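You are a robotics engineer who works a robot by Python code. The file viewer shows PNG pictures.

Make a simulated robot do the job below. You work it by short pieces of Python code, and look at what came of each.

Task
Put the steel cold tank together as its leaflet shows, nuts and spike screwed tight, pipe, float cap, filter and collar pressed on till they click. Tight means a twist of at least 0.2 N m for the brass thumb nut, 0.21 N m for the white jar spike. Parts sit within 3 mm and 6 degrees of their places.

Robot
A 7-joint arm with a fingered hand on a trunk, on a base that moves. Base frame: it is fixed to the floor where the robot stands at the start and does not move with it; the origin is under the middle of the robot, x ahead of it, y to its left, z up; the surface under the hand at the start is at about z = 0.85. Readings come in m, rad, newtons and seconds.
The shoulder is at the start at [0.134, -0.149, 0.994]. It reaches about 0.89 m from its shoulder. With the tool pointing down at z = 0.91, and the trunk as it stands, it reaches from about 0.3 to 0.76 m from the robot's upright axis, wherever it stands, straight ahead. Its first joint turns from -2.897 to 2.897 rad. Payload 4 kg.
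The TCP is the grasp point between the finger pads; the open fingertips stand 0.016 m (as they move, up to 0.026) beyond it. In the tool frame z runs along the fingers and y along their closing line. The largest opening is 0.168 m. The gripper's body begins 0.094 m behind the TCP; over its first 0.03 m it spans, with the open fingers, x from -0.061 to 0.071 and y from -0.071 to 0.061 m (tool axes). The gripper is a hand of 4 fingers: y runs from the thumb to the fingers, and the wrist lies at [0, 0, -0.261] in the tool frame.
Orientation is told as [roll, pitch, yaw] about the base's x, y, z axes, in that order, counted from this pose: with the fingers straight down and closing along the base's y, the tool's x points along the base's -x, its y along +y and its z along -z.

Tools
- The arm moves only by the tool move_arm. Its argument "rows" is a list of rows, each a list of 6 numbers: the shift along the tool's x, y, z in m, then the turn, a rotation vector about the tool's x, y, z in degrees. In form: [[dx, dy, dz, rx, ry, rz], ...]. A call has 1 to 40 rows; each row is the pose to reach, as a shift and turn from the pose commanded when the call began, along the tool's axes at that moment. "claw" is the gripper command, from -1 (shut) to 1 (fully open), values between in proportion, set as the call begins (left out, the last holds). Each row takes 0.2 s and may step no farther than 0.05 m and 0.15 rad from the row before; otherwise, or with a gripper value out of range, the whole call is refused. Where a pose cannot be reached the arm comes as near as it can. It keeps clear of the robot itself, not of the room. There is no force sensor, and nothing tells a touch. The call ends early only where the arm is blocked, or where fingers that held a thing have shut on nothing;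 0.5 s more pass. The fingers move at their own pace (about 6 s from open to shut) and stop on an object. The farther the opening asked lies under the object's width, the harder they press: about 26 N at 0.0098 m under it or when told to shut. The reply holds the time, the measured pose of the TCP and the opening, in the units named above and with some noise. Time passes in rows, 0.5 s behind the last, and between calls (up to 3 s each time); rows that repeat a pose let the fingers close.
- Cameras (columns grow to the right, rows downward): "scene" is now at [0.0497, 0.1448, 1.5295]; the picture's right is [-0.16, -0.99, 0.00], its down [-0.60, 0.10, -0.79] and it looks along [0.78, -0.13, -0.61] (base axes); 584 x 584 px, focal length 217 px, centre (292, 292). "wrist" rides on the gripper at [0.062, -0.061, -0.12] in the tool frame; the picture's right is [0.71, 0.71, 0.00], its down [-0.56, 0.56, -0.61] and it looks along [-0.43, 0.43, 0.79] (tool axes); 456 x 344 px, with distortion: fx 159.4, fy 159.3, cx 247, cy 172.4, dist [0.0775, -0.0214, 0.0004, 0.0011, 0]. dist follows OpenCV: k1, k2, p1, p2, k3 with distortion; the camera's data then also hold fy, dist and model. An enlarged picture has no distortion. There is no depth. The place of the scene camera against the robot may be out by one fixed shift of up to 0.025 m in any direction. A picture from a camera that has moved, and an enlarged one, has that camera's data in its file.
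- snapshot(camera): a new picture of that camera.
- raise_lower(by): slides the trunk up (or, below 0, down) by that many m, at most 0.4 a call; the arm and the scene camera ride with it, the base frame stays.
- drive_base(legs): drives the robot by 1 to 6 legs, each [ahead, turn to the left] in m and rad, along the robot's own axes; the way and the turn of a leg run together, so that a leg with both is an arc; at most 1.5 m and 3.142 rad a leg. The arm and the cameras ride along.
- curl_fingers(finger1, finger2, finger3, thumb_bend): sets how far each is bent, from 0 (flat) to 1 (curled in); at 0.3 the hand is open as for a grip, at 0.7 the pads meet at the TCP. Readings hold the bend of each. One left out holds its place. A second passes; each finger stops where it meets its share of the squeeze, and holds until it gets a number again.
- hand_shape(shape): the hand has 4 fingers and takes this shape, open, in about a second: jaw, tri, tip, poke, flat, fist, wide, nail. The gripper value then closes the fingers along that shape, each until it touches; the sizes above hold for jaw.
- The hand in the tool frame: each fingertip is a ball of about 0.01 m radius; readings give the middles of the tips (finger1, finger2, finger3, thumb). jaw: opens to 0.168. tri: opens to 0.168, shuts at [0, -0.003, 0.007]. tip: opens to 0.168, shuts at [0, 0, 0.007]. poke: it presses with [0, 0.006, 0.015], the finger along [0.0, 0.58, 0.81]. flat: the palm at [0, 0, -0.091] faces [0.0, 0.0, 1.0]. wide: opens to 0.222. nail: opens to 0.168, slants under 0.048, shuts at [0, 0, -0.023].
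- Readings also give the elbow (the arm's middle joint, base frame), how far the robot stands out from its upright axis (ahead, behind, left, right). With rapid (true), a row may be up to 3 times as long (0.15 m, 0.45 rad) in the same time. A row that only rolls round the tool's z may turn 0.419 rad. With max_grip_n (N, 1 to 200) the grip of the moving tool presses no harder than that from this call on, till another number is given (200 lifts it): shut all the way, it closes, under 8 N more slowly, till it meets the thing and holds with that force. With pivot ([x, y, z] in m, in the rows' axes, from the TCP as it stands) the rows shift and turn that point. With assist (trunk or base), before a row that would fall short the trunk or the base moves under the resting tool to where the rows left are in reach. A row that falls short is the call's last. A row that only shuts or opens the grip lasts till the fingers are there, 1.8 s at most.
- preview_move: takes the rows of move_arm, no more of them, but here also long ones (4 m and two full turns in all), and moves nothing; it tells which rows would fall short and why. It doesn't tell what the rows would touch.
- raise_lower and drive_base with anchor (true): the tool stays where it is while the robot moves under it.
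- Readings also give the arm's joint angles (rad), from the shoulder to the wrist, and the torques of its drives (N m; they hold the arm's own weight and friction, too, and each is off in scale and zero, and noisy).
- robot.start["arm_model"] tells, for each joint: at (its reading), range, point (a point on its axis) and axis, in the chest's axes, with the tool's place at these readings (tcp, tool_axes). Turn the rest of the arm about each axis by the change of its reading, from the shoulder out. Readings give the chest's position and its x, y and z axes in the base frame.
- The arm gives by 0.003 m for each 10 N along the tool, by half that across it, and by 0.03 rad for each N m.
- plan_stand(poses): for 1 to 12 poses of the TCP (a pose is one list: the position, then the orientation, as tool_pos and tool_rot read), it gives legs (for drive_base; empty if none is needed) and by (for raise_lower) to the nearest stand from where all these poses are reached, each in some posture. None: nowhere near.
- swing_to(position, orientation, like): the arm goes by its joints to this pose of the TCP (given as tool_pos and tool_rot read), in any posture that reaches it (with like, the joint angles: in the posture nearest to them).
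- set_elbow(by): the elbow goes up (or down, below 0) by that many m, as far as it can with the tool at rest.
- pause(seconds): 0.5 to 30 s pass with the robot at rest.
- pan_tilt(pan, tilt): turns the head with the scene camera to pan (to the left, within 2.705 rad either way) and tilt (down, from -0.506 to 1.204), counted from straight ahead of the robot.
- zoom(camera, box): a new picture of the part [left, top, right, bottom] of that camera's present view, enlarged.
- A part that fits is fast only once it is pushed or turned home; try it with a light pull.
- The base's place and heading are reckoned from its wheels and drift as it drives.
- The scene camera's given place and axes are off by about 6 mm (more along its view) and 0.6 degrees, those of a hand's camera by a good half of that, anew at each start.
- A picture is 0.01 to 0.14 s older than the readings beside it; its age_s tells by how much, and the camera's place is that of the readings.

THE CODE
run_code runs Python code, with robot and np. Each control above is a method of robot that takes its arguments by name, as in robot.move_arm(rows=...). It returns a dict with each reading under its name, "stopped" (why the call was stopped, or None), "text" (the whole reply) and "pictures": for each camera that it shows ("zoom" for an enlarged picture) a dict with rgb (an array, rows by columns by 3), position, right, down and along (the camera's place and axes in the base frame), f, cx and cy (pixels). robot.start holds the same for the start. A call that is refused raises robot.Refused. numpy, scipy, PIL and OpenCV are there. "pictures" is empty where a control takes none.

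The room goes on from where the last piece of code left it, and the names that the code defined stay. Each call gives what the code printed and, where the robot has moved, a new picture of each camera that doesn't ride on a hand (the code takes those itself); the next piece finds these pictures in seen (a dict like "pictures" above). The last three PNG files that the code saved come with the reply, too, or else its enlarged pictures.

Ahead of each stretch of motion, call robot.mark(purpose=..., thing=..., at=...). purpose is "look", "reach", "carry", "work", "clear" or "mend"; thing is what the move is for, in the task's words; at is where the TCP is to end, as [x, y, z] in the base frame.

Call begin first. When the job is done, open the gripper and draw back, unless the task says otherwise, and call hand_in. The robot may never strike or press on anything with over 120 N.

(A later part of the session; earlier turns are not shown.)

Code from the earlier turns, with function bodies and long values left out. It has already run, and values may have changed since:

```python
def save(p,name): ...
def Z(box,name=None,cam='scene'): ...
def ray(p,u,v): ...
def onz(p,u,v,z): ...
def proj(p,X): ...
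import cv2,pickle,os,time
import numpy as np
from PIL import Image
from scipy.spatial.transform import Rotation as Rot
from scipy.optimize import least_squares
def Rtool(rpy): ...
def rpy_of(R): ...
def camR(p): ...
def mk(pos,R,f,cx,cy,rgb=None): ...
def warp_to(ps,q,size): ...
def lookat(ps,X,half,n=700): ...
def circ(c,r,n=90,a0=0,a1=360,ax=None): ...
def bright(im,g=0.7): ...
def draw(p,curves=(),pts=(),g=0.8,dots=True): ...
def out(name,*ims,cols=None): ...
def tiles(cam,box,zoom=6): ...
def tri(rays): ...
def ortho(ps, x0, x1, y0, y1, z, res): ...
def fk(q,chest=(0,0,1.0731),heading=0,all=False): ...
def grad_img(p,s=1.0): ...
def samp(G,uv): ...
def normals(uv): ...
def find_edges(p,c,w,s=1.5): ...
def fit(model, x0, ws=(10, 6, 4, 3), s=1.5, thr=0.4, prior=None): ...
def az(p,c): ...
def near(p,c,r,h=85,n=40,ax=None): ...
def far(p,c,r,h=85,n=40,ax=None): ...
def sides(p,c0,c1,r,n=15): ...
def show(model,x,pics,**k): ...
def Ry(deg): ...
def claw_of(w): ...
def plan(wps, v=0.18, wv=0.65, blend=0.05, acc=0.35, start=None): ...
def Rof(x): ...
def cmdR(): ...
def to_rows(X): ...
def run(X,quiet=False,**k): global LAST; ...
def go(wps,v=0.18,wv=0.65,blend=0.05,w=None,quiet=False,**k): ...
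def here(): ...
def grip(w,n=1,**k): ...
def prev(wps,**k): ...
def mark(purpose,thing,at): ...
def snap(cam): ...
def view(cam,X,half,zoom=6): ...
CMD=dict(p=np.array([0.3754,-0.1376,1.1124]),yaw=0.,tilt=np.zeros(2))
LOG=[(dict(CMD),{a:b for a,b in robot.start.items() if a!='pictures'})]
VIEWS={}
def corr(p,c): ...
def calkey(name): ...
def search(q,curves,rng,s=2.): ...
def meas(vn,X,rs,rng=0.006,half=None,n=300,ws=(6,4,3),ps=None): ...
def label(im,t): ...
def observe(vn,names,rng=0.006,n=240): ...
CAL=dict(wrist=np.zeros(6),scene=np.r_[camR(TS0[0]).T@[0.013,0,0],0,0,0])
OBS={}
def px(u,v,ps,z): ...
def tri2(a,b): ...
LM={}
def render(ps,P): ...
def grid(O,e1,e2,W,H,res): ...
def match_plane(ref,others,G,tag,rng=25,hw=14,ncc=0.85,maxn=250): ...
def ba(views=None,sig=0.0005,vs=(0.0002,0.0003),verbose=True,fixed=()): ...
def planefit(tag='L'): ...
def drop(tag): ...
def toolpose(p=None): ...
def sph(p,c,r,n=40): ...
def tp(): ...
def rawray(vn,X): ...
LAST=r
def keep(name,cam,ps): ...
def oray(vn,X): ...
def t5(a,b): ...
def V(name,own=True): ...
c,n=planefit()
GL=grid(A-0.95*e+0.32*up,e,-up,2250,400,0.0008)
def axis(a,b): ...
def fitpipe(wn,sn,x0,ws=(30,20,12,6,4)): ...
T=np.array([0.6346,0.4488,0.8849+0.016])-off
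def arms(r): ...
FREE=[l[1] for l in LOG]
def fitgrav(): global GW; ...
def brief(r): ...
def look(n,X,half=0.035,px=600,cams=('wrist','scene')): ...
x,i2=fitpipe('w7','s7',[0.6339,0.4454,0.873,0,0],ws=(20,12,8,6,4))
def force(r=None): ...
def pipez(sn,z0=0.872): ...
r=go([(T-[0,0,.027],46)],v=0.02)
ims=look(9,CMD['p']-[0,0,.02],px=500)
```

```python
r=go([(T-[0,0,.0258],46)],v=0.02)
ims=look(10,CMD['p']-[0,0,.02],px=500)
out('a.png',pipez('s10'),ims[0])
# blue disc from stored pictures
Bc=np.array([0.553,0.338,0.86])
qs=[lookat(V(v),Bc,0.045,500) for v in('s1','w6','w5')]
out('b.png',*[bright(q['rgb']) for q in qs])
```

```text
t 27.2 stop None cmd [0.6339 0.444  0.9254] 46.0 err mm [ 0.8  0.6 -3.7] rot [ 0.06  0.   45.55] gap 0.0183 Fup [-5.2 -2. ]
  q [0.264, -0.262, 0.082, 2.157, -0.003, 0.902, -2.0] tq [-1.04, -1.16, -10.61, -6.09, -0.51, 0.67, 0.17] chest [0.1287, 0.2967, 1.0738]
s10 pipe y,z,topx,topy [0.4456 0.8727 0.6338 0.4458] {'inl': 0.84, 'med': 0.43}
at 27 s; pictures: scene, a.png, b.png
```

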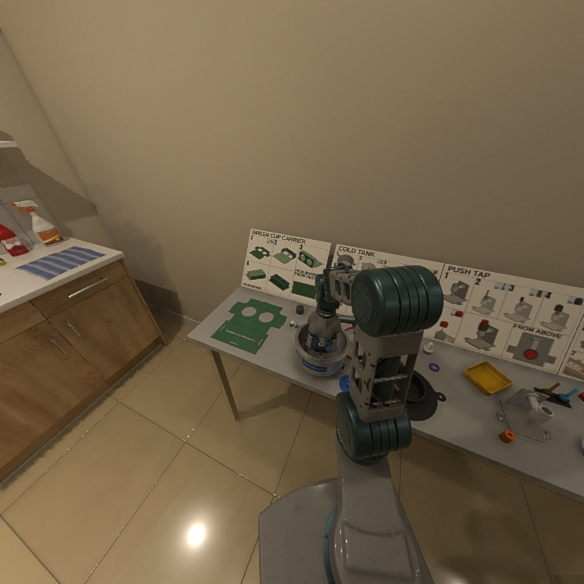

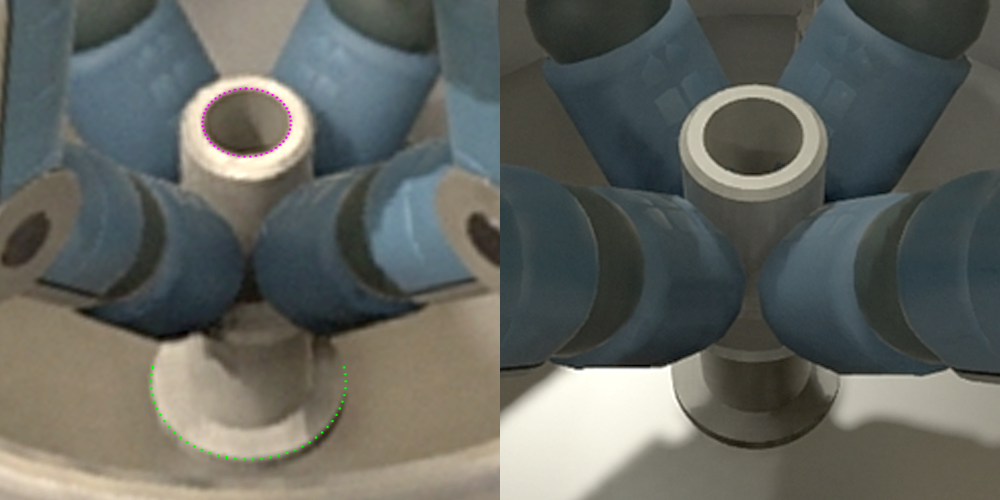

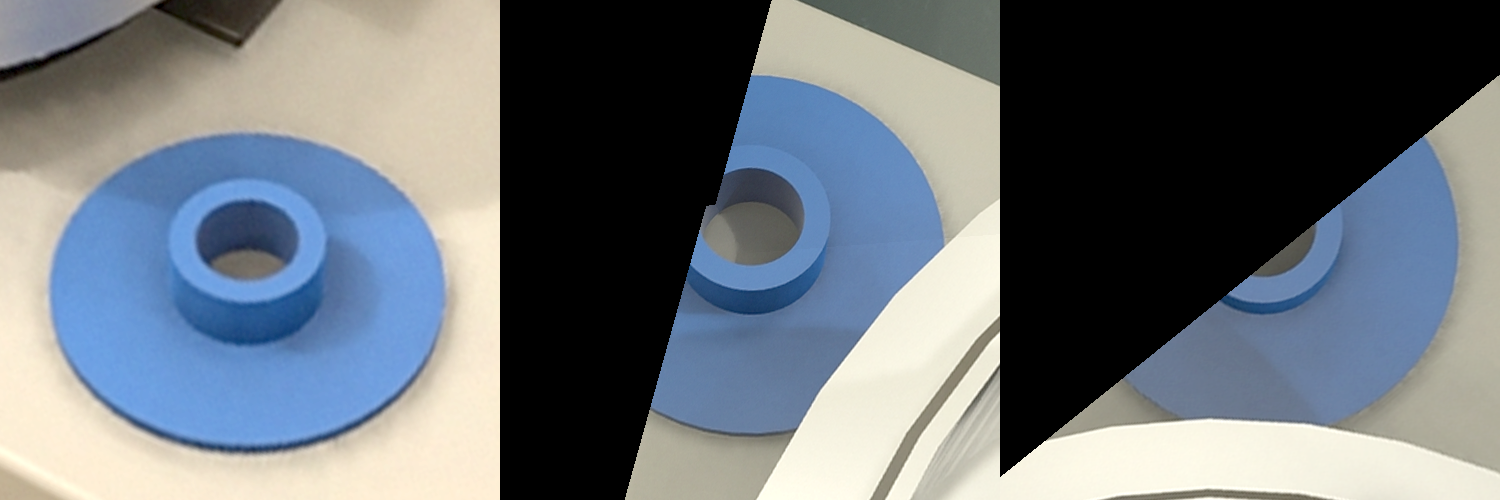

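```python
def m(x):
    X,Y,zt,zd,ri,ro,rd=x; L=[]
    for q in qs: L+=[(q,circ([X,Y,zt],ri,50)),(q,circ([X,Y,zt],ro,50)),(q,near(q,[X,Y,zd],ro,70)),(q,circ([X,Y,zd],rd,80))]
    return L
xb,i=fit(m,[0.5535,0.338,0.864,0.853,.0093,.014,.035],ws=(14,8,6,4)); print(xb,i)
out('a.png',*show(m,xb,qs))
# tank rim, flange, studs
C=LM['stub'][0]
qs=[lookat(V(v),[C[0],C[1],0.955],0.125,1300) for v in('s1','s6','w6')]
out('b.png',bright(qs[0]['rgb'])[150:1200]); 
S1=np.array([C[0]-0.105*.209,C[1]-0.105*.978,0.965])
out('c.png',*[bright(lookat(V(v),S1,0.025,450)['rgb']) for v in('s1','s5','w6')])
```

```text
[0.5525 0.3383 0.8633 0.8502 0.0093 0.0139 0.0359] {'inl': 0.37, 'med': 0.62}
at 27 s; pictures: a.png, b.png, c.png
```

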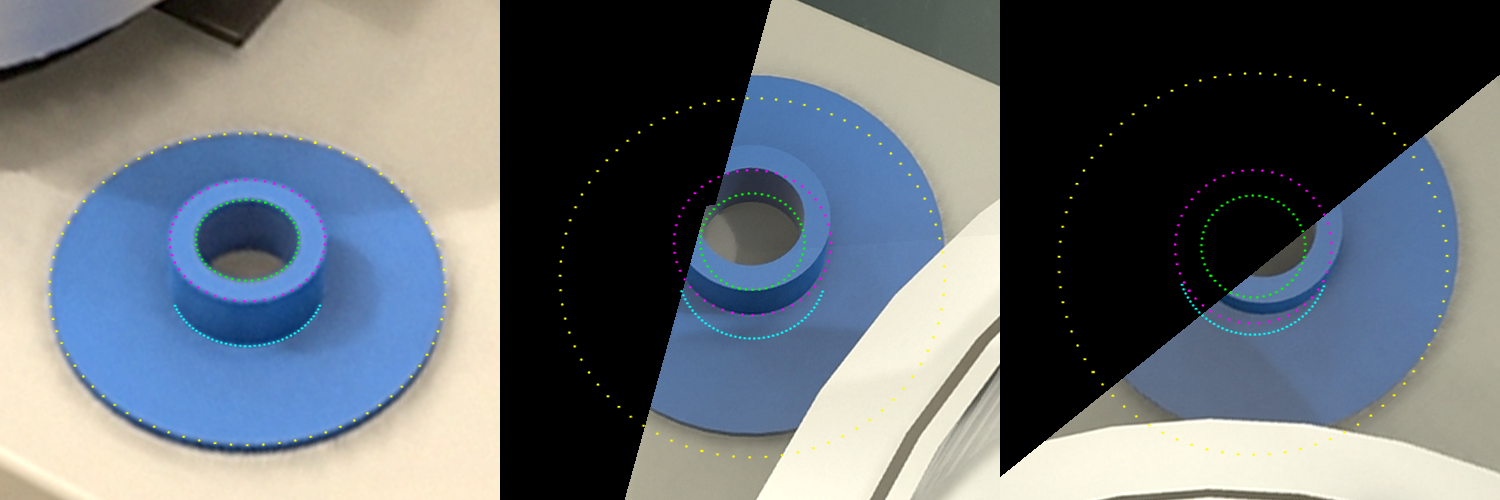

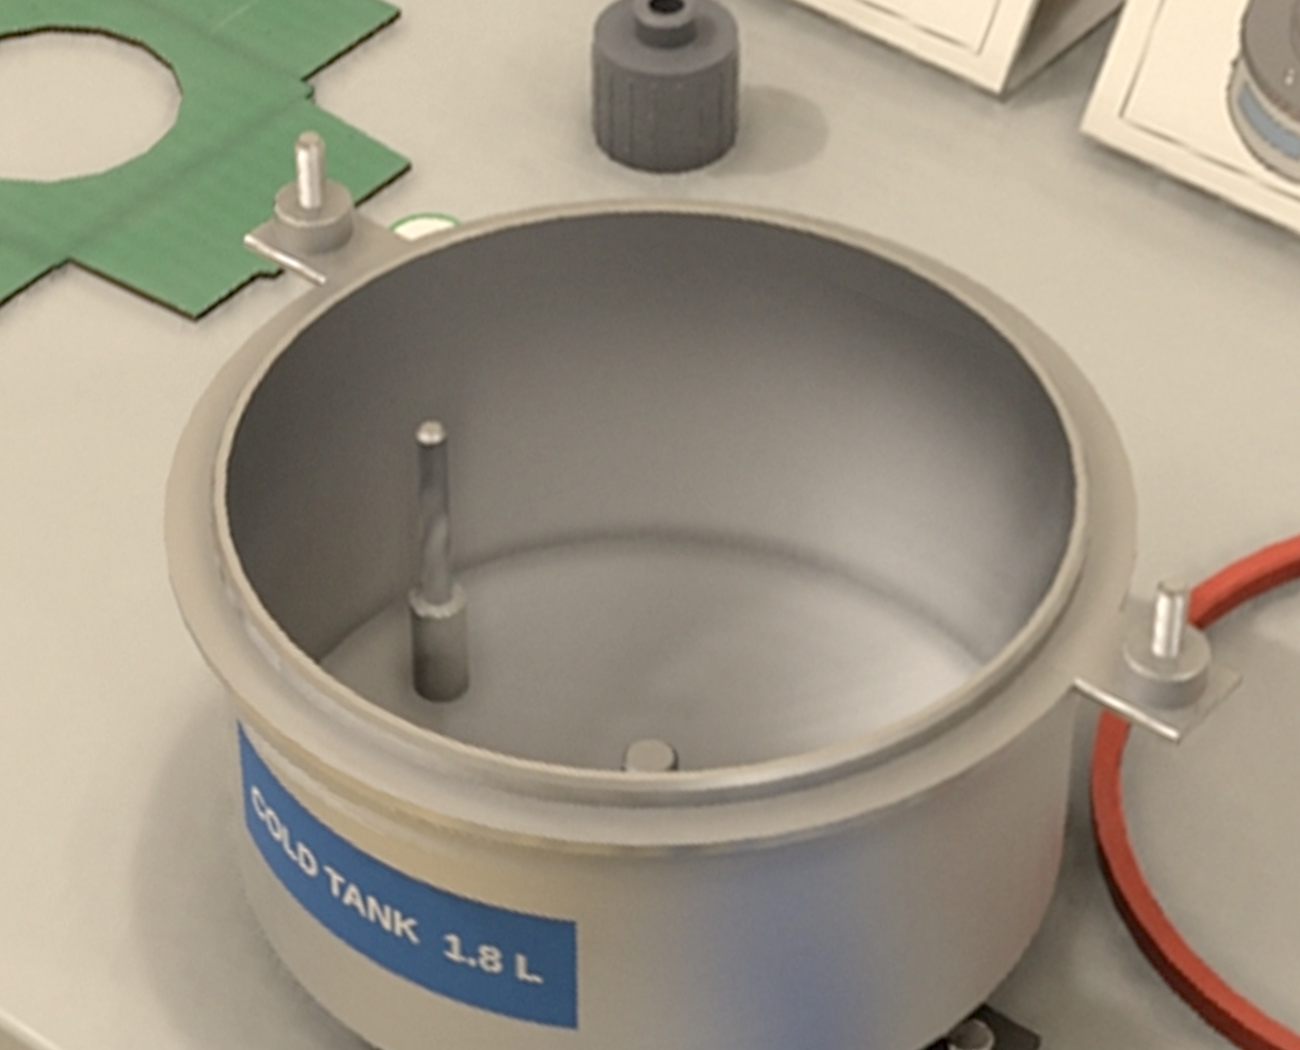

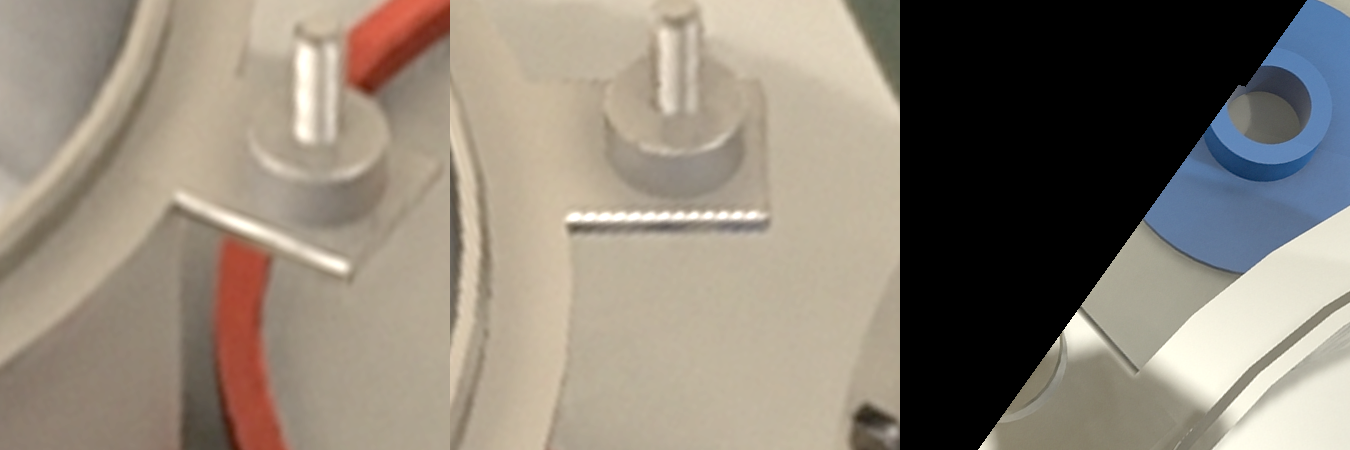

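```python
def locate(k,views,rng=.005,n=240):
    ims=[]
    for v in views: ims+=observe(v,[k],rng,n)
    X,e_=tri([(V(v)[0]['position'],camR(V(v)[0])@OBS[(v,k)][0]) for v in views]); LM[k]=(X,LM[k][1])
    print(k,X,np.round(np.array(e_)*1e3,2),[np.round(OBS[(v,k)][1]*np.linalg.norm(X-V(v)[0]['position'])*1e3,2) for v in views]); return ims
LM['blue']=(np.array([0.5488,0.336,0.868]),[.0139,.0093]); ims=locate('blue',['s1','w5','w6'],.002)
qs=[lookat(V(v),LM['blue'][0],0.045,500) for v in('s1','w6','w5')]
xb,i=fit(m,[*LM['blue'][0],LM['blue'][0][2]-.0125,.0093,.014,.0357],ws=(6,4)); print(xb,i)
qs=[lookat(V(v),[C[0],C[1],0.955],0.125,1300) for v in('s1','s6','w6','w5')]
def mt(x):
    X,Y,zr,ri,ro,zf,rf=x; L=[]
    for q in qs: L+=[(q,circ([X,Y,zr],ri,120)),(q,circ([X,Y,zf],rf,120))]
    for q in qs[2:]: L+=[(q,circ([X,Y,zr-.001],ro,120))]
    return L
xr,i=fit(mt,[*LM['rim'][0],.0813,.0835,.955,.094],ws=(10,6,4)); print(xr,i)
out('a.png',*[cv2.resize(a,None,fx=.6,fy=.6,interpolation=cv2.INTER_AREA) for a in show(mt,xr,qs)],cols=2)
ims=[]
for k,sg in(('studR',-1),('studL',1)):
    S=np.array([C[0]+sg*.104*.14,C[1]+sg*.104*.99,0.963]) if sg<0 else np.array([2*C[0]-LM['studR'][0][0],2*C[1]-LM['studR'][0][1],0.963])
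    LM[k]=(S,[.0078]); ims+=locate(k,['s1','s6'],.006,300)
out('b.png',*ims)
```

```text
blue [0.5494 0.3371 0.8674] [0.03 0.26 0.24] [array([14.  ,  9.19]), array([13.97,  9.32]), array([13.91,  9.32])]
[0.5495 0.3372 0.8673 0.8543 0.0092 0.0139 0.0357] {'inl': 0.54, 'med': 0.53}
[0.634  0.4453 0.9619 0.0813 0.0835 0.9559 0.0933] {'inl': 0.54, 'med': 0.61}
studR [0.6226 0.3402 0.9637] [1.24 1.24] [array([8.08]), array([7.72])]
studL [0.6376 0.5464 0.9727] [4.73 4.73] [array([7.68]), array([7.41])]
at 27 s; pictures: a.png, b.png
```

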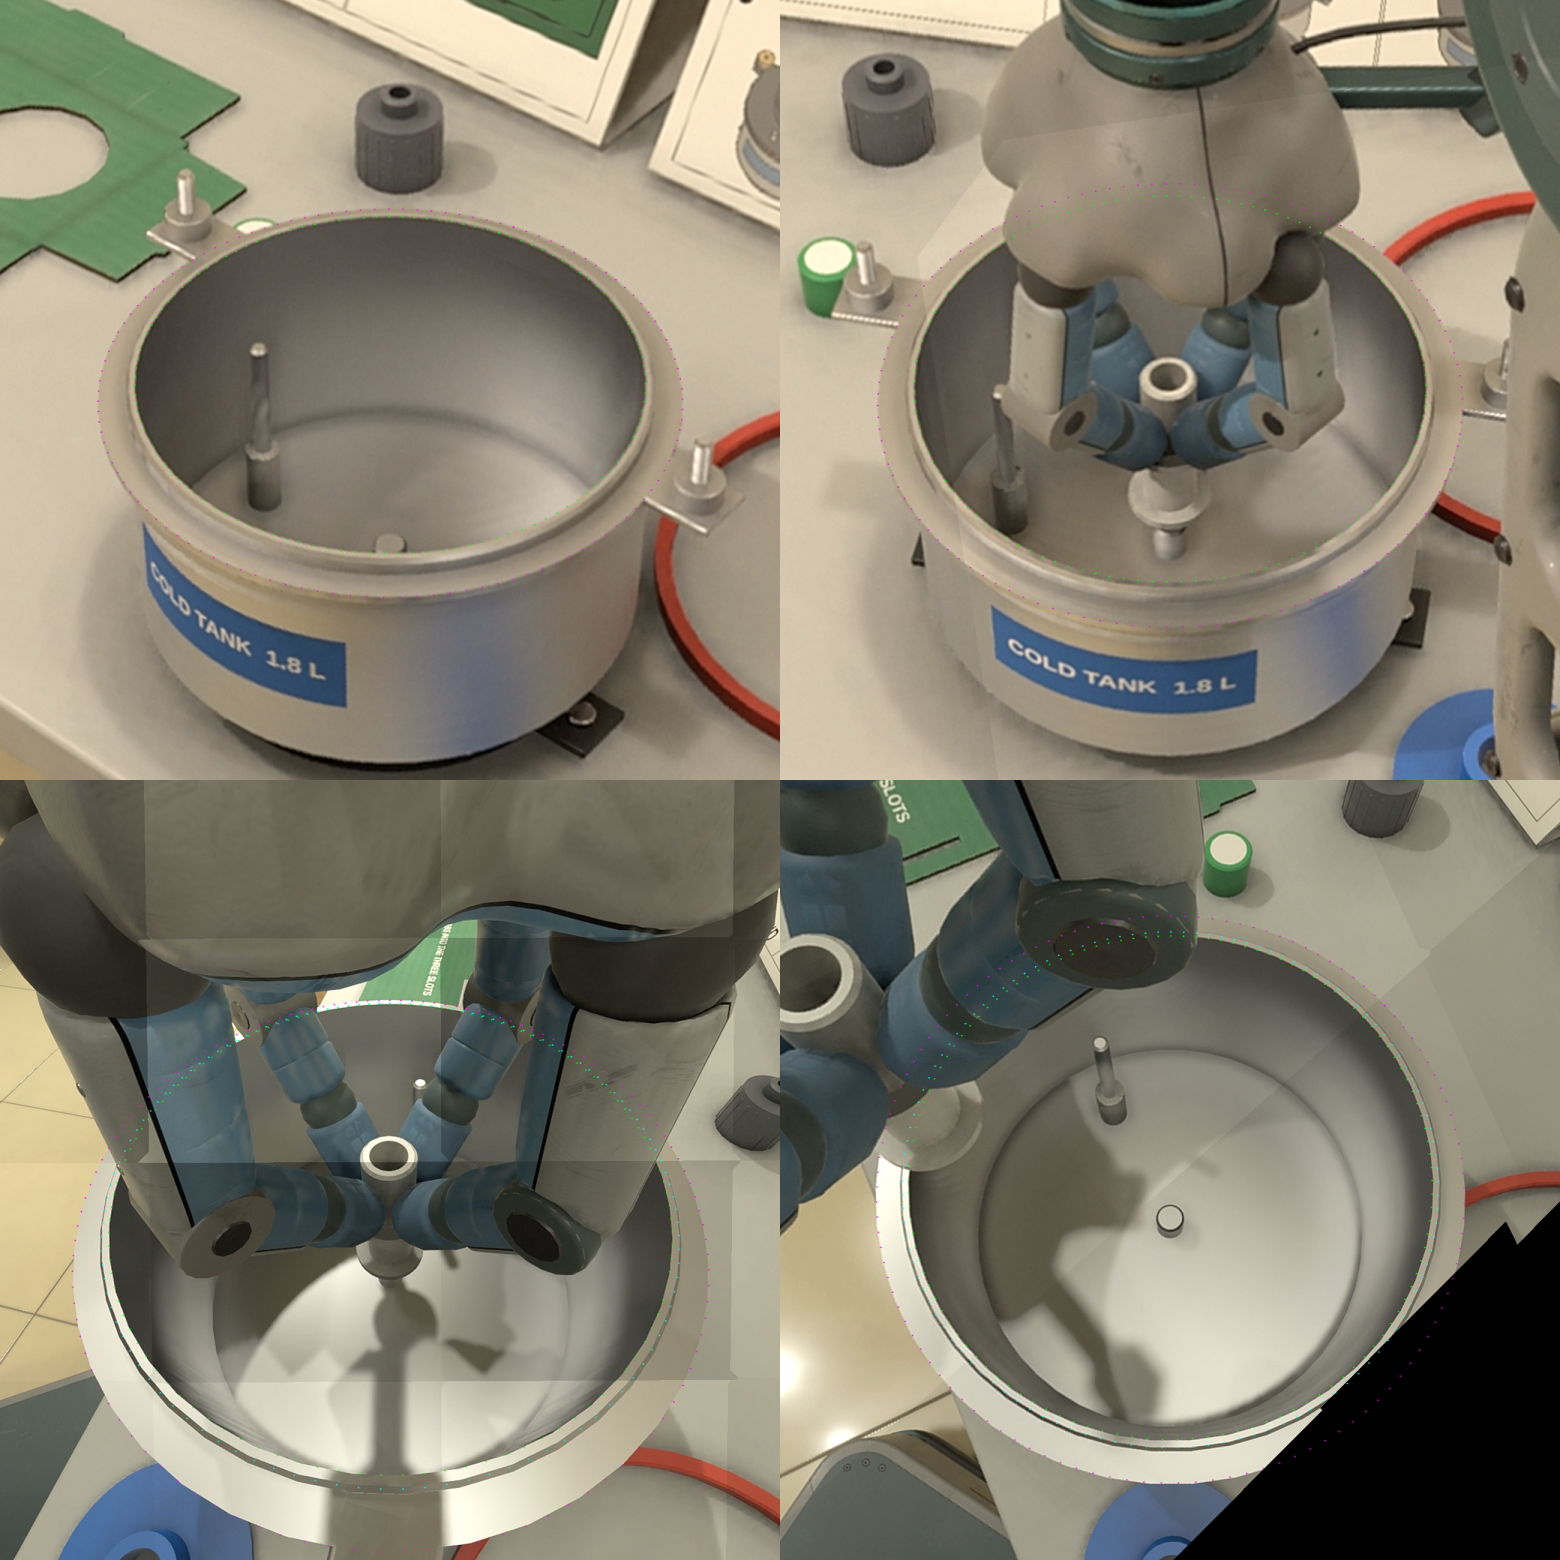

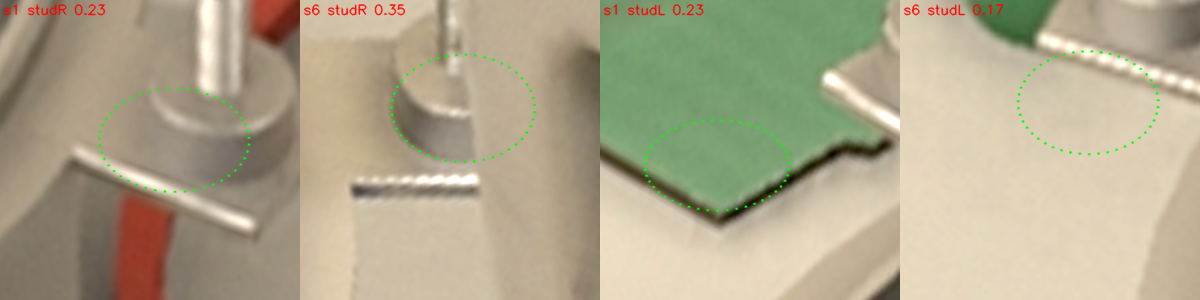

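```python
for k in list(OBS):
    if k[1].startswith('stud'): OBS.pop(k)
ims=[]; STUD={}
for k,S,vs in(('R',[0.6311,0.3384],['s1','s5']),('L',[0.6757,0.5439],['s1','s6'])):
    qs=[lookat(V(v),[*S,0.968],0.018,300) for v in vs]
    def m(x):
        X,Y,zb,zt,rb,r=x; L=[]
        for q in qs: L+=[(q,near(q,[X,Y,zb],rb,140)),(q,far(q,[X,Y,zt],r-.0006,70,12)),(q,near(q,[X,Y,zb],r,70,12))]+[(q,s) for s in sides(q,[X,Y,zb+.002],[X,Y,zt-.002],r)]
        return L
    x,i=fit(m,[*S,0.9625,0.9775,.008,.0028],ws=(14,8,6),s=2.5); print(k,x,i); ims+=show(m,x,qs); STUD[k]=x[:2].copy()
out('a.png',*ims)
lib8='''
def finger(rt,zt=0.007):
    B=np.array([.046,-.1]); Tp=np.array([rt,zt]); L1,L2=.056,.0605; d=Tp-B; D=min(np.linalg.norm(d),L1+L2-1e-6); u=d/np.linalg.norm(d)
    a=(L1*L1-L2*L2+D*D)/(2*D); h=np.sqrt(max(L1*L1-a*a,0)); return B,B+a*u+h*np.array([u[1],-u[0]]),Tp
DIRS=np.array([[1,0,0],[0,1,0],[-1,0,0],[0,-1,0.]])
def handpts(rts):
    if np.isscalar(rts): rts=[rts]*4
    S=[];N=[]
    for k,(d,rt) in enumerate(zip(DIRS,rts)):
        B,K,Tp=[d*a[0]+[0,0,a[1]] for a in finger(*np.atleast_1d(rt))]; s=np.cross(d,[0,0,1.])
        for t in np.linspace(0,1,9): S+=[[*(B+(K-B)*t),.0115],[*(K+(Tp-K)*t),.011-.0015*t*t]]; N+=['prox%d'%k,'dist%d'%k]
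        for sg in(-1,1):
            for a in np.arange(8)*np.pi/4: S.append([*(K+sg*s*.011+.009*(np.cos(a)*d+np.sin(a)*np.array([0,0,1.]))),.001]); N.append('knuckle%d'%k)
    for a in np.arange(36)*np.pi/18:
        for z in(-.096,-.105,-.115,-.125,-.135): S.append([.052*np.cos(a),.052*np.sin(a),z,.005]); N.append('palm')
    for c in([.062,-.061,-.128],[.07,-.07,-.135],[.05,-.05,-.14]): S.append([*c,.017]); N.append('cam')
    return np.array(S),N
def box2(a,b): return np.hypot(np.maximum(a,0),np.maximum(b,0))+np.minimum(np.maximum(a,b),0)
def ringd(P,c,r0,r1,z0,z1):
    r=np.hypot(P[:,0]-c[0],P[:,1]-c[1]); return box2(np.maximum(r0-r,r-r1),np.maximum(z0-P[:,2],P[:,2]-z1))
EXTRA={}
def world(P):
    D=dict(wall=ringd(P,C,.0813,.0838,.85,.962),flange=ringd(P,C,.082,.0937,.953,.956),rod=ringd(P,LM['rod'][0],-1,.003,.87,.9422))
    for k,S in STUD.items():
        u=(S-C[:2])/np.linalg.norm(S-C[:2]); d=P[:,:2]-C[:2]; a=d@u; b=d@[-u[1],u[0]]
        D['lug'+k]=box2(box2(np.maximum(.085-a,a-.1175),abs(b)-.0115),np.maximum(.953-P[:,2],P[:,2]-.956))
        D['stud'+k]=np.minimum(ringd(P,S,-1,.008,.955,.963),ringd(P,S,-1,.003,.955,.978))
    for k,f in EXTRA.items(): D[k]=f(P)
    return D
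def clear(p,yaw,tilt=(0,0),rts=.03,skip=(),hp=None):
    S,N=hp or handpts(rts); R=Rof(np.r_[p,np.radians(yaw),tilt]); P=np.array(p)+S[:,:3]@R.T
    return min((round(float((d-S[:,3]).min()*1e3),1),k,N[int((d-S[:,3]).argmin())]) for k,d in world(P).items() if k not in skip)
def lean(deg,azim):
    # hand's body leans toward azimuth
    a=np.radians(azim); return np.radians(deg)*np.array([-np.sin(a),np.cos(a)])
def pathclear(X,rts,skip=()):
    hp=handpts(rts); X=np.vstack([here(),X]) if len(X) and np.linalg.norm(X[0,:3]-CMD['p'])<.05 else X
    Y=np.vstack([np.linspace(a,b,5) for a,b in zip(X[:-1],X[1:])])
    return min(clear(x[:3],np.degrees(x[3]),x[4:],hp=hp,skip=skip)+(tuple(np.round(x[:3],3)),) for x in Y)
'''
open('lib8.py','w').write(lib8); exec(lib8)
Bp=np.array([0.5495,0.3372,0.8543+.0165])
for rt in(.028,):
  hp=handpts(rt)
  for t in(0,3,5,7,10):
    res=[]
    for yaw in range(-90,0,5):
        for azm in range(180,260,10):
            tl=lean(t,azm); R=Rof(np.r_[0,0,0,np.radians(yaw),tl]); p=Bp-[0,0,.007]-R@[0,0,.007]
            res.append((clear(p,yaw,tl,hp=hp),yaw,azm))
    print(rt,t,max(res))
for yaw in range(-30,50,10): print(yaw,clear(Bp,yaw,rts=.028))
```

```text
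R [0.6304 0.3381 0.9642 0.9776 0.0081 0.0022] {'inl': 0.51, 'med': 0.78}
L [0.6749 0.544  0.9644 0.9783 0.0081 0.0021] {'inl': 0.52, 'med': 0.81}
0.028 0 ((0.0, 'wall', 'palm'), -80, 250)
0.028 3 ((5.1, 'flange', 'prox0'), -85, 230)
0.028 5 ((8.3, 'flange', 'prox0'), -85, 220)
0.028 7 ((10.7, 'wall', 'knuckle0'), -85, 210)
0.028 10 ((13.6, 'wall', 'knuckle0'), -85, 220)
-30 (-12.5, 'wall', 'prox1')
-20 (-11.6, 'wall', 'prox1')
-10 (-8.4, 'flange', 'prox1')
0 (-2.7, 'flange', 'prox1')
10 (0.0, 'wall', 'palm')
20 (-6.4, 'flange', 'prox2')
30 (-10.4, 'flange', 'prox2')
40 (-12.7, 'wall', 'prox2')
at 27 s; pictures: a.png
```

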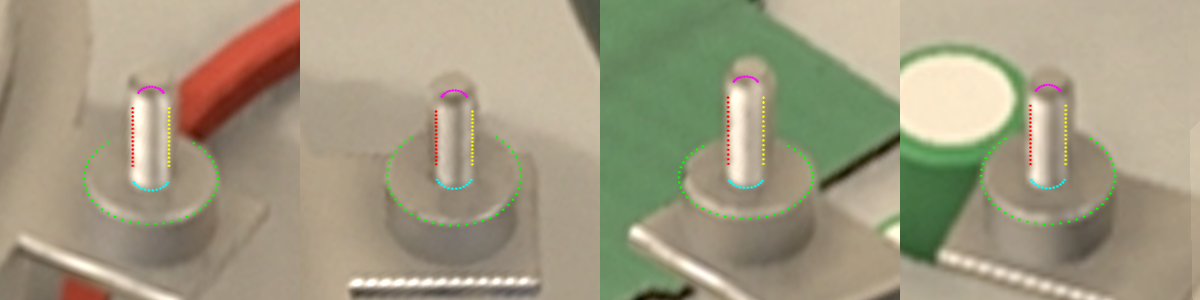

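```python
BIAS=np.array([-.0003,.002,-.0006])
def pathclear(X,rts,skip=()):
    hp=handpts(rts); Y=np.vstack([np.linspace(a,b,4) for a,b in zip(X[:-1],X[1:])])
    return min(clear(x[:3]+BIAS,np.degrees(x[3]),x[4:],hp=hp,skip=skip)+(np.round(x[:3],3).tolist(),) for x in Y)
tl=lean(3.5,230); u=np.array([np.cos(np.radians(230)),np.sin(np.radians(230)),0])
Gb=Bp+u*0.001-BIAS
H=Gb+u*0.012+[0,0,.036]
wps=[([CMD['p'][0],CMD['p'][1],1.025],46,np.zeros(2)),([*(Gb+u*.022)[:2],1.025],6,tl),(H,6,tl)]
X=plan(wps,v=0.14,blend=0.04); print(len(X),pathclear(X,.028))
print(pathclear(np.array([np.r_[H,np.radians(6),tl],np.r_[(H+Gb)/2,np.radians(6),tl],np.r_[Gb,np.radians(6),tl]]),.028))
prev(wps+[(Gb,6,tl)])
```

```text
15 (9.8, 'lugR', 'prox2', [0.541, 0.325, 0.907])
(6.5, 'wall', 'palm', [0.549, 0.334, 0.871])
every row is in reach
fingertips at the last pose, as now bent (base frame): [[0.533, 0.334, 0.866], [0.547, 0.35, 0.866], [0.563, 0.337, 0.867], [0.55, 0.321, 0.865]]
at 27 s; pictures: scene
```

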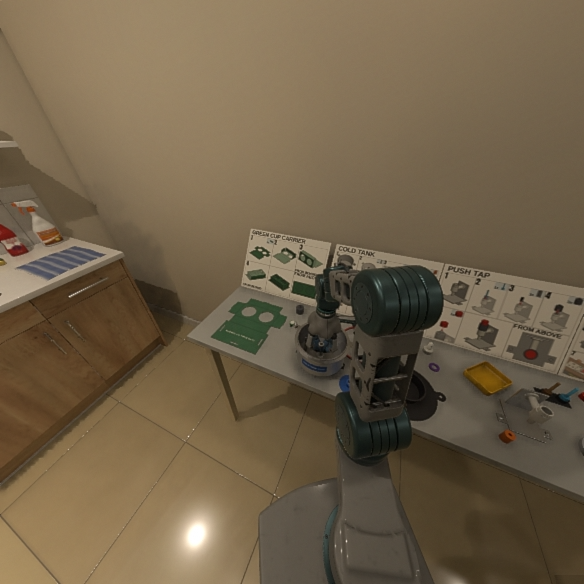

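```python
mark('clear','pipe',[CMD['p'][0],CMD['p'][1],1.0])
r=grip(0.038)
H=Gb+u*0.014+[0,0,.036]
wps=[([CMD['p'][0],CMD['p'][1],1.03],46,np.zeros(2)),([*(Gb+u*.032)[:2],1.03],6,tl),(H,6,tl)]
mark('reach','blue baffle',Gb)
r=go(wps,v=0.13,blend=0.045); FREE.append(LOG[-1][1])
keep('w11','wrist',tiles('wrist',[0,0,456,344],3.5))
keep('s11','scene',tiles('scene',[270,290,460,400])); CAL[('view','s11')]=CAL[('view','s6')]
out('a.png',bright(lookat(V('w11'),LM['blue'][0],0.06,600)['rgb']),bright(lookat(V('s11'),[.6,.4,.92],0.16,600)['rgb']))
Image.fromarray(snap('wrist')['rgb']).resize((912,688),Image.LANCZOS).save('b.png'); print(r['fingertips'])
```

```text
t 28.4 stop None cmd [0.6339 0.444  0.9254] 46.0 err mm [-0.9  1.4 -1.8] rot [ 0.06 -0.29 45.72] gap 0.0393 Fup [ 1.4 -0.3]
  q [0.264, -0.262, 0.077, 2.154, -0.005, 0.909, -2.0] tq [0.13, 0.1, -8.55, -5.71, 0.09, -0.01, 0.12] chest [0.128, 0.2967, 1.0739]
  tips [[0.0275, -0.0003, 0.0057], [-0.0001, 0.028, 0.0062], [-0.0283, 0.0004, 0.0072], [0.0005, -0.0292, 0.0066]] [0.61, 0.61, 0.61, 0.6]
t 32.3 stop None cmd [0.5402 0.3237 0.9074] 6.0 err mm [-1.7  2.1 -1.7] rot [ 2.46 -2.46  5.96] gap 0.039 Fup [0.7 0.5]
  q [0.834, -0.805, -0.227, 2.555, -0.044, 0.761, -1.309] tq [0.36, 0.59, -4.75, -5.15, -0.06, -0.12, 0.08] chest [0.128, 0.2967, 1.0737]
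[[0.0275, -0.0003, 0.0057], [-0.0001, 0.028, 0.0062], [-0.0283, 0.0004, 0.0072], [0.0004, -0.0278, 0.0067]]
at 32 s; pictures: scene, a.png, b.png
```

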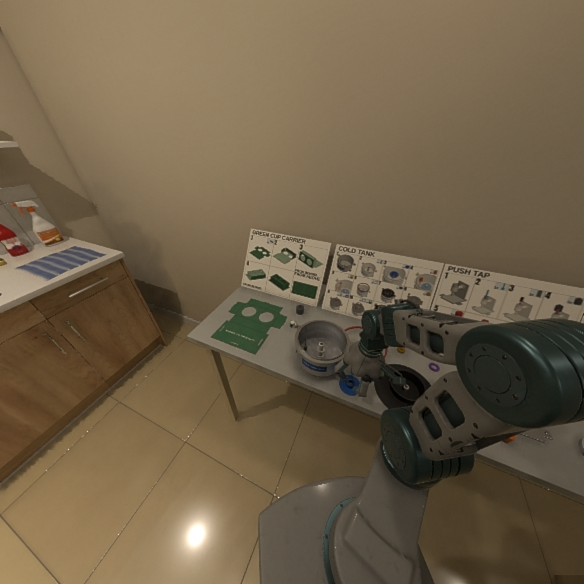

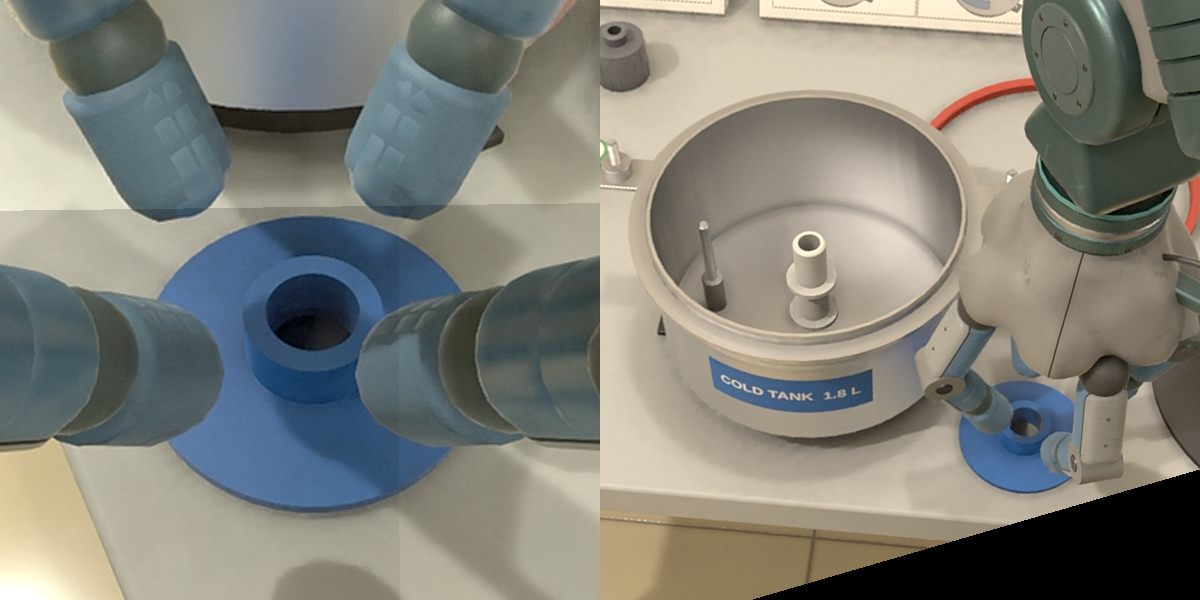

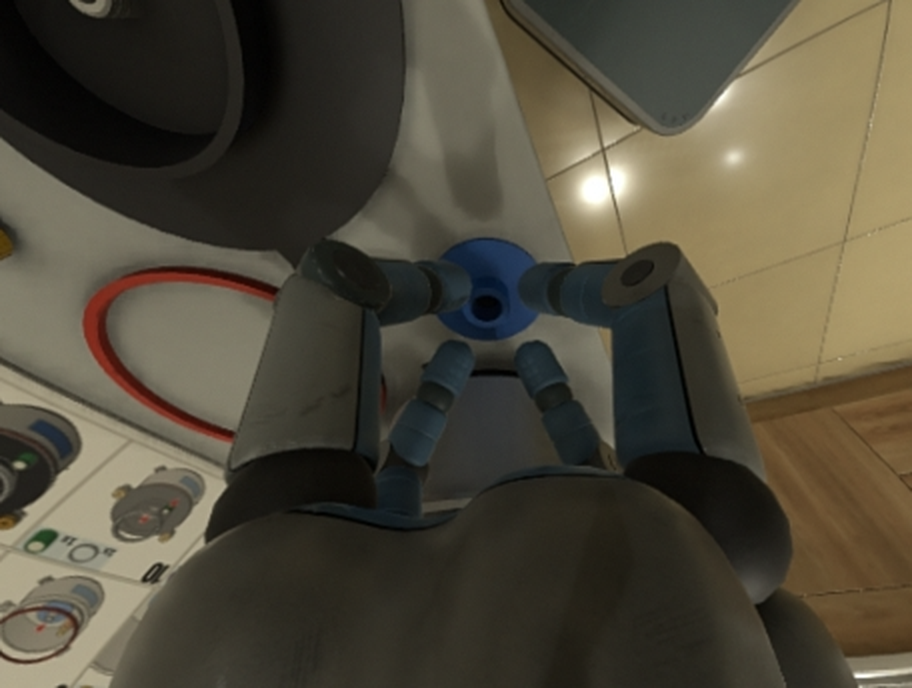

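```python
lib9='''
REFS={}
def gray(im): return cv2.GaussianBlur(cv2.cvtColor(im,cv2.COLOR_RGB2GRAY),(0,0),1.0).astype(np.float32)
def obof(vn,X,p=None):
    p=p or V(vn)[0]; d=X-p['position']; return (camR(p).T@d/np.linalg.norm(d),np.zeros(0))
def mkref(ref,G,tag,maxn=700,hw=14):
    A=gray(render(V(ref),G)); mask=cv2.erode((A>1).astype(np.uint8),np.ones((2*hw+5,2*hw+5),np.uint8),borderValue=0)
    Cn=cv2.goodFeaturesToTrack(A,maxn,0.03,22,mask=mask,blockSize=9)[:,0].astype(int); p=V(ref)[0]
    REFS[tag]=(ref,G,A,Cn,[obof(ref,G[v,u],p) for u,v in Cn],hw)
def match(tag,vn,rng=20,ncc=.85):
    ref,G,A,Cn,RO,hw=REFS[tag]; e1=G[0,1]-G[0,0]; e2=G[1,0]-G[0,0]; ps=V(vn)
    B=cv2.copyMakeBorder(gray(render(ps,G)),rng,rng,rng,rng,0); c=0
    for i,(u,v) in enumerate(Cn):
        if B[v+rng,u+rng]<1: continue
        S=cv2.matchTemplate(B[v-hw:v+hw+1+2*rng,u-hw:u+hw+1+2*rng],A[v-hw:v+hw+1,u-hw:u+hw+1],cv2.TM_CCOEFF_NORMED)
        j,k=np.unravel_index(S.argmax(),S.shape)
        if S[j,k]<ncc or S[j,k]>0.99999 or min(j,k)<1 or max(j,k)>=2*rng: continue
        gx,gy=(S[j,k+1]-S[j,k-1])/2,(S[j+1,k]-S[j-1,k])/2
        hxy=(S[j+1,k+1]+S[j-1,k-1]-S[j+1,k-1]-S[j-1,k+1])/4
        Hs=np.array([[S[j,k+1]+S[j,k-1]-2*S[j,k],hxy],[hxy,S[j+1,k]+S[j-1,k]-2*S[j,k]]])
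        if np.linalg.eigvalsh(Hs).max()>-0.02: continue
        d=-np.linalg.solve(Hs,[gx,gy]); name='%s%d'%(tag,i)
        LM.setdefault(name,(G[v,u].copy(),[])); OBS[(ref,name)]=RO[i]
        OBS[(vn,name)]=obof(vn,G[v,u]+(k-rng+d[0])*e1+(j-rng+d[1])*e2,ps[0]); c+=1
    return c
def realtool(vn,say=True):
    P,R=toolpose(corr(VIEWS[vn]['ps'][0],CAL.get(('view',vn),np.zeros(6)))); c=VIEWS[vn]['cmd']; rd=VIEWS[vn]['read']
    Rc=Rof(np.r_[c['p'],np.radians(c['yaw']),c['tilt']])
    if say: print(vn,'real',P,'real-cmd',np.round((P-c['p'])*1e3,2),'real-read',np.round((P-rd['tool_pos'])*1e3,2),'rot err deg',np.round(np.degrees(Rot.from_matrix(R@Rc.T).as_rotvec()),2))
    return P,R
def resid(vn):
    p=V(vn)[0]; R=camR(p); o={}
    for (v,k),(d,_) in OBS.items():
        if v==vn and len(LM[k][1]): o[k]=round(float(np.linalg.norm(np.cross(LM[k][0]-p['position'],R@d))*1e3),2)
    print(vn,'resid mm',o)
'''
open('lib9.py','w').write(lib9); exec(lib9)
drop('L'); c,n=np.array([0.8011,-0.2421,0.9385])+[-.0015,-.001,.001],n
mkref('s1',GL,'L'); print({v:match('L',v) for v in['w0','w1','w2','w3','s5','w5','s6','w6','w11','s11']})
ims=observe('w11',['blue','cup','lidstub'],rng=.005,n=350)+observe('s11',['blue','cup','rim','lidstub'],rng=.002,n=350)
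out('a.png',*ims,cols=4)
ba(vs=(.0015,.002),verbose=False); resid('w11'); resid('s11')
for v in('w5','w6','w11'): realtool(v)
print(LM['blue'],LM['stub'])
```

```text
{'w0': 36, 'w1': 6, 'w2': 5, 'w3': 7, 's5': 121, 'w5': 18, 's6': 148, 'w6': 11, 'w11': 13, 's11': 23}
scene [ 0.74 -8.39 12.45 -0.42  5.27 -1.62] +- [1.81 1.59 2.27 1.84 2.36 2.04]
wrist [-1.   -0.59 -0.49  2.59  3.23 -3.12] +- [0.3  0.3  0.3  1.57 2.37 2.45]
stand 0 [-7.84  8.42 -0.12  0.09  0.55 13.22]
w11 resid mm {'blue': 0.02, 'cup': 0.03, 'lidstub': 0.04}
s11 resid mm {'blue': 0.03, 'cup': 0.18, 'rim': 0.15, 'lidstub': 0.08}
w5 real [0.5845 0.4786 1.0689] real-cmd [-0.52  2.36 -1.08] real-read [-0.41  1.74 -0.68] rot err deg [-0.03  0.13 -0.25]
w6 real [0.6332 0.4463 0.9503] real-cmd [-0.79  2.27 -0.85] real-read [-1.24  2.   -0.19] rot err deg [ 0.14 -0.01 -0.27]
w11 real [0.5382 0.3293 0.9066] real-cmd [-1.96  5.64 -0.77] real-read [-0.3   3.55  0.93] rot err deg [-0.05  0.17  0.05]
(array([0.549 , 0.3363, 0.8674]), [0.0139, 0.0093]) (array([0.6333, 0.4446, 0.8854]), [0.005])
at 32 s; pictures: a.png
```

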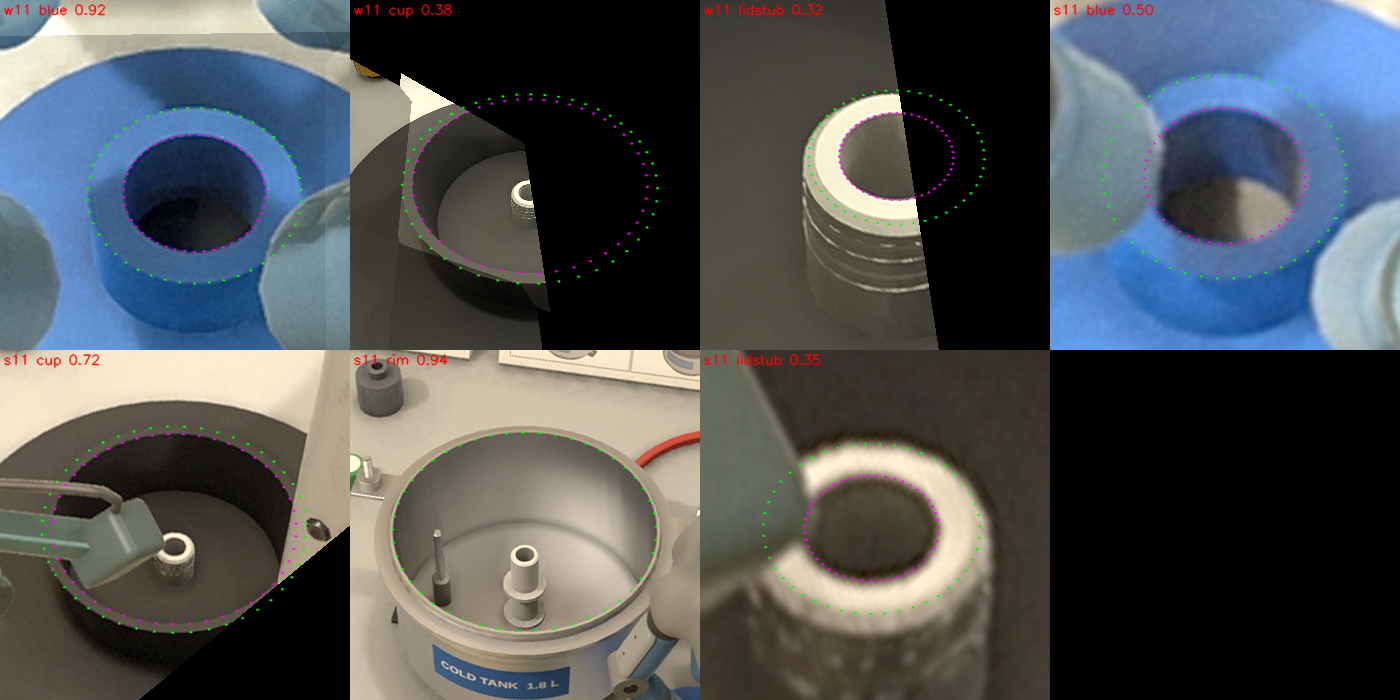

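```python
lib10='''
def pnp(vn,vs=None,say=True):
    vs=vs or ((.002,.002) if VIEWS[vn]['cam']=='wrist' else (.0004,.0006))
    O=[(k,d) for (v,k),(d,_) in OBS.items() if v==vn and (len(LM[k][1]) or k in GOOD)]
    X=np.array([LM[k][0] for k,d in O]); D=np.array([d for k,d in O]); p0=VIEWS[vn]['ps'][0]; c0=CAL[calkey(vn)]; ps=np.repeat(vs,3)
    m0=CAL[('view','s6')] if VIEWS[vn]['cam']=='scene' else np.zeros(6)
    def rr(c):
        p=corr(p0,c0+c); d=(X-p['position'])@camR(p); L=np.linalg.norm(d,axis=1)[:,None]
        return (d/L-D)/np.hypot(.0003,.00015/L)
    c=m0.copy(); w=np.ones((len(O),1))
    for s in(400,100,25,9,4,4):
        c=least_squares(lambda c:np.r_[(rr(c)*w).ravel(),(c-m0)/ps],c,x_scale=1e-3).x; w=1/np.sqrt(1+(rr(c)**2).sum(1,keepdims=True)/s)
    CAL[('view',vn)]=c
    if say: resid(vn)
    if VIEWS[vn]['cam']=='wrist': return realtool(vn,say)
'''
open('lib10.py','w').write(lib10); exec(lib10)
cnt={}
for (v,k) in OBS: cnt.setdefault(k,set()).add(v)
GOOD={k for k,s in cnt.items() if len(s)>=2}
dC=LM['stub'][0]-C; C=LM['stub'][0].copy()
for k in STUD: STUD[k]=STUD[k]+dC[:2]
def saveall(): pickle.dump(dict(CAL=CAL,LM=LM,OBS=OBS,CMD=CMD,STUD=STUD,LOG=LOG),open('state.pkl','wb'))
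saveall()
BIAS=np.array([-.0015,.0045,-.0008])
Gb=np.array([0.549,0.3363,0.8712])+u*.001-BIAS
mark('reach','blue baffle',Gb)
r=go([(Gb+u*.001+[0,0,.018],6,tl),(Gb,6,tl)],v=0.04,blend=0.008)
ims=look(12,LM['blue'][0],0.04)
observe('w12',['blue'],.003); pnp('w12')
out('a.png',*ims); print(r['fingertips'])
```

```text
t 33.9 stop None cmd [0.5499 0.331  0.872 ] 6.0 err mm [ 0.1  0.5 -1. ] rot [ 2.41 -2.35  5.5 ] gap 0.039 Fup [ 3.5 -0.6]
  q [0.97, -1.009, -0.005, 2.485, -0.033, 0.609, -1.244] tq [0.32, 0.51, -6.46, -4.76, -0.01, -0.18, 0.07] chest [0.1282, 0.2962, 1.0726]
w12 resid mm {'blue': 0.02}
w12 real [0.5488 0.3336 0.8735] real-cmd [-1.08  2.52  1.46] real-read [-1.22  2.05  2.46] rot err deg [-0.17  0.09 -0.49]
[[0.0275, -0.0003, 0.0057], [-0.0001, 0.028, 0.0062], [-0.0283, 0.0004, 0.0072], [0.0004, -0.0278, 0.0067]]
at 34 s; pictures: scene, a.png
```

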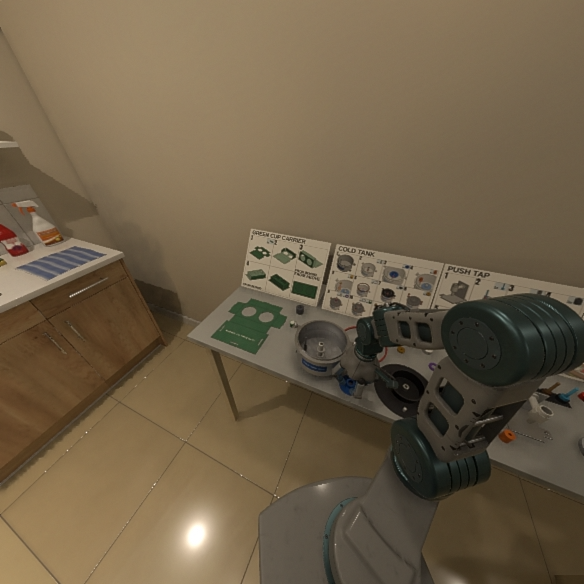

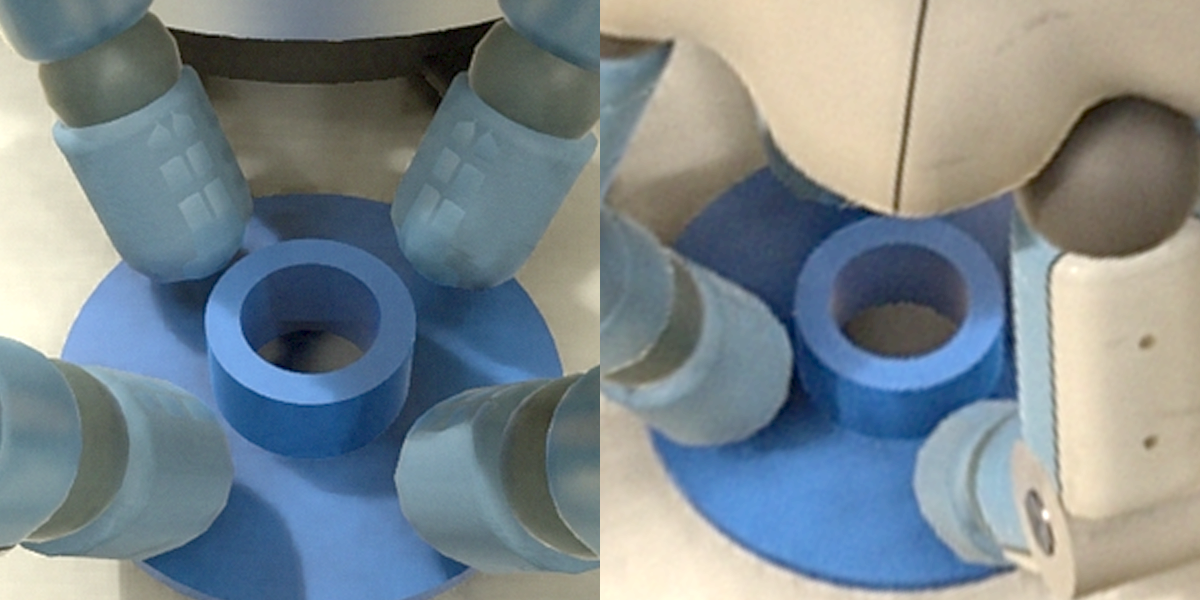

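```python
lib11='''
def fitobj(vns,circles,x0,tilt=False,half=None,ws=(12,8,5,4),n=600,s=1.5,rng=0,prior=None,cyl=()):
    # circles: (dz, r, kind, halfangle)
    x0=np.array(x0,float); half=half or max(c[1] for c in circles)*1.2+.008; zc=np.mean([min(c[0] for c in circles),max(c[0] for c in circles)])
    qs=[lookat(V(v),x0[:3]+[0,0,zc],half,n if VIEWS[v]['cam']=='wrist' else int(min(n,max(250,2*half/.00018)))) for v in vns]
    def m(x):
        ax=axis(*x[3:5]) if len(x)>3 else np.array([0,0,1.]); L=[]
        for q in qs:
            for dz,r,kind,h in circles:
                c=x[:3]+ax*dz; N=max(16,int(h/3))
                L.append((q,near(q,c,r,h,N,ax) if kind=='n' else far(q,c,r,h,N,ax)))
            for z0,z1,r in cyl: L+=[(q,s_) for s_ in sides(q,x[:3]+ax*z0,x[:3]+ax*z1,r)]
        return L
    if tilt and len(x0)==3: x0=np.r_[x0,0,0]
    if rng:
        rays=[]
        for q in qs:
            o=search(q,[c for p,c in m(x0) if p is q],int(rng/half*q['rgb'].shape[0]/2)); rays.append(ray(q,*(proj(q,x0[:3])[0]+o)))
        if len(qs)>1: x0[:3]=tri(rays)[0]
        else: o,d=rays[0]; x0[:3]=o+d*(x0[2]-o[2])/d[2]
    x,i=fit(m,x0,ws=ws,s=s,prior=prior); print(vns,'fit',x[:3],'tilt',np.round(np.degrees(x[3:]),2),i)
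    return x,show(m,x,qs)
'''
open('lib11.py','w').write(lib11); exec(lib11)
BLUE=[(0,.0093,'n',180),(0,.0139,'n',180),(-.013,.0139,'n',70),(-.013,.0357,'n',180)]
x,ims=fitobj(['w11'],BLUE,LM['blue'][0])
x,i2=fitobj(['w12'],BLUE,LM['blue'][0]); P,R=realtool('w12'); print('hub top - tcp',x-P, 'tips centre',P+R@[0,0,.0065]-x)
out('a.png',*ims,*i2)
```

```text
['w11'] fit [0.5489 0.3361 0.8678] tilt [] {'inl': 0.8, 'med': 0.17}
['w12'] fit [0.5486 0.3357 0.8684] tilt [] {'inl': 0.83, 'med': 0.2}
w12 real [0.5488 0.3336 0.8735] real-cmd [-1.08  2.52  1.46] real-read [-1.22  2.05  2.46] rot err deg [-0.17  0.09 -0.49]
hub top - tcp [-0.0002  0.0021 -0.0051] tips centre [ 0.0005 -0.0018 -0.0014]
at 34 s; pictures: a.png
```

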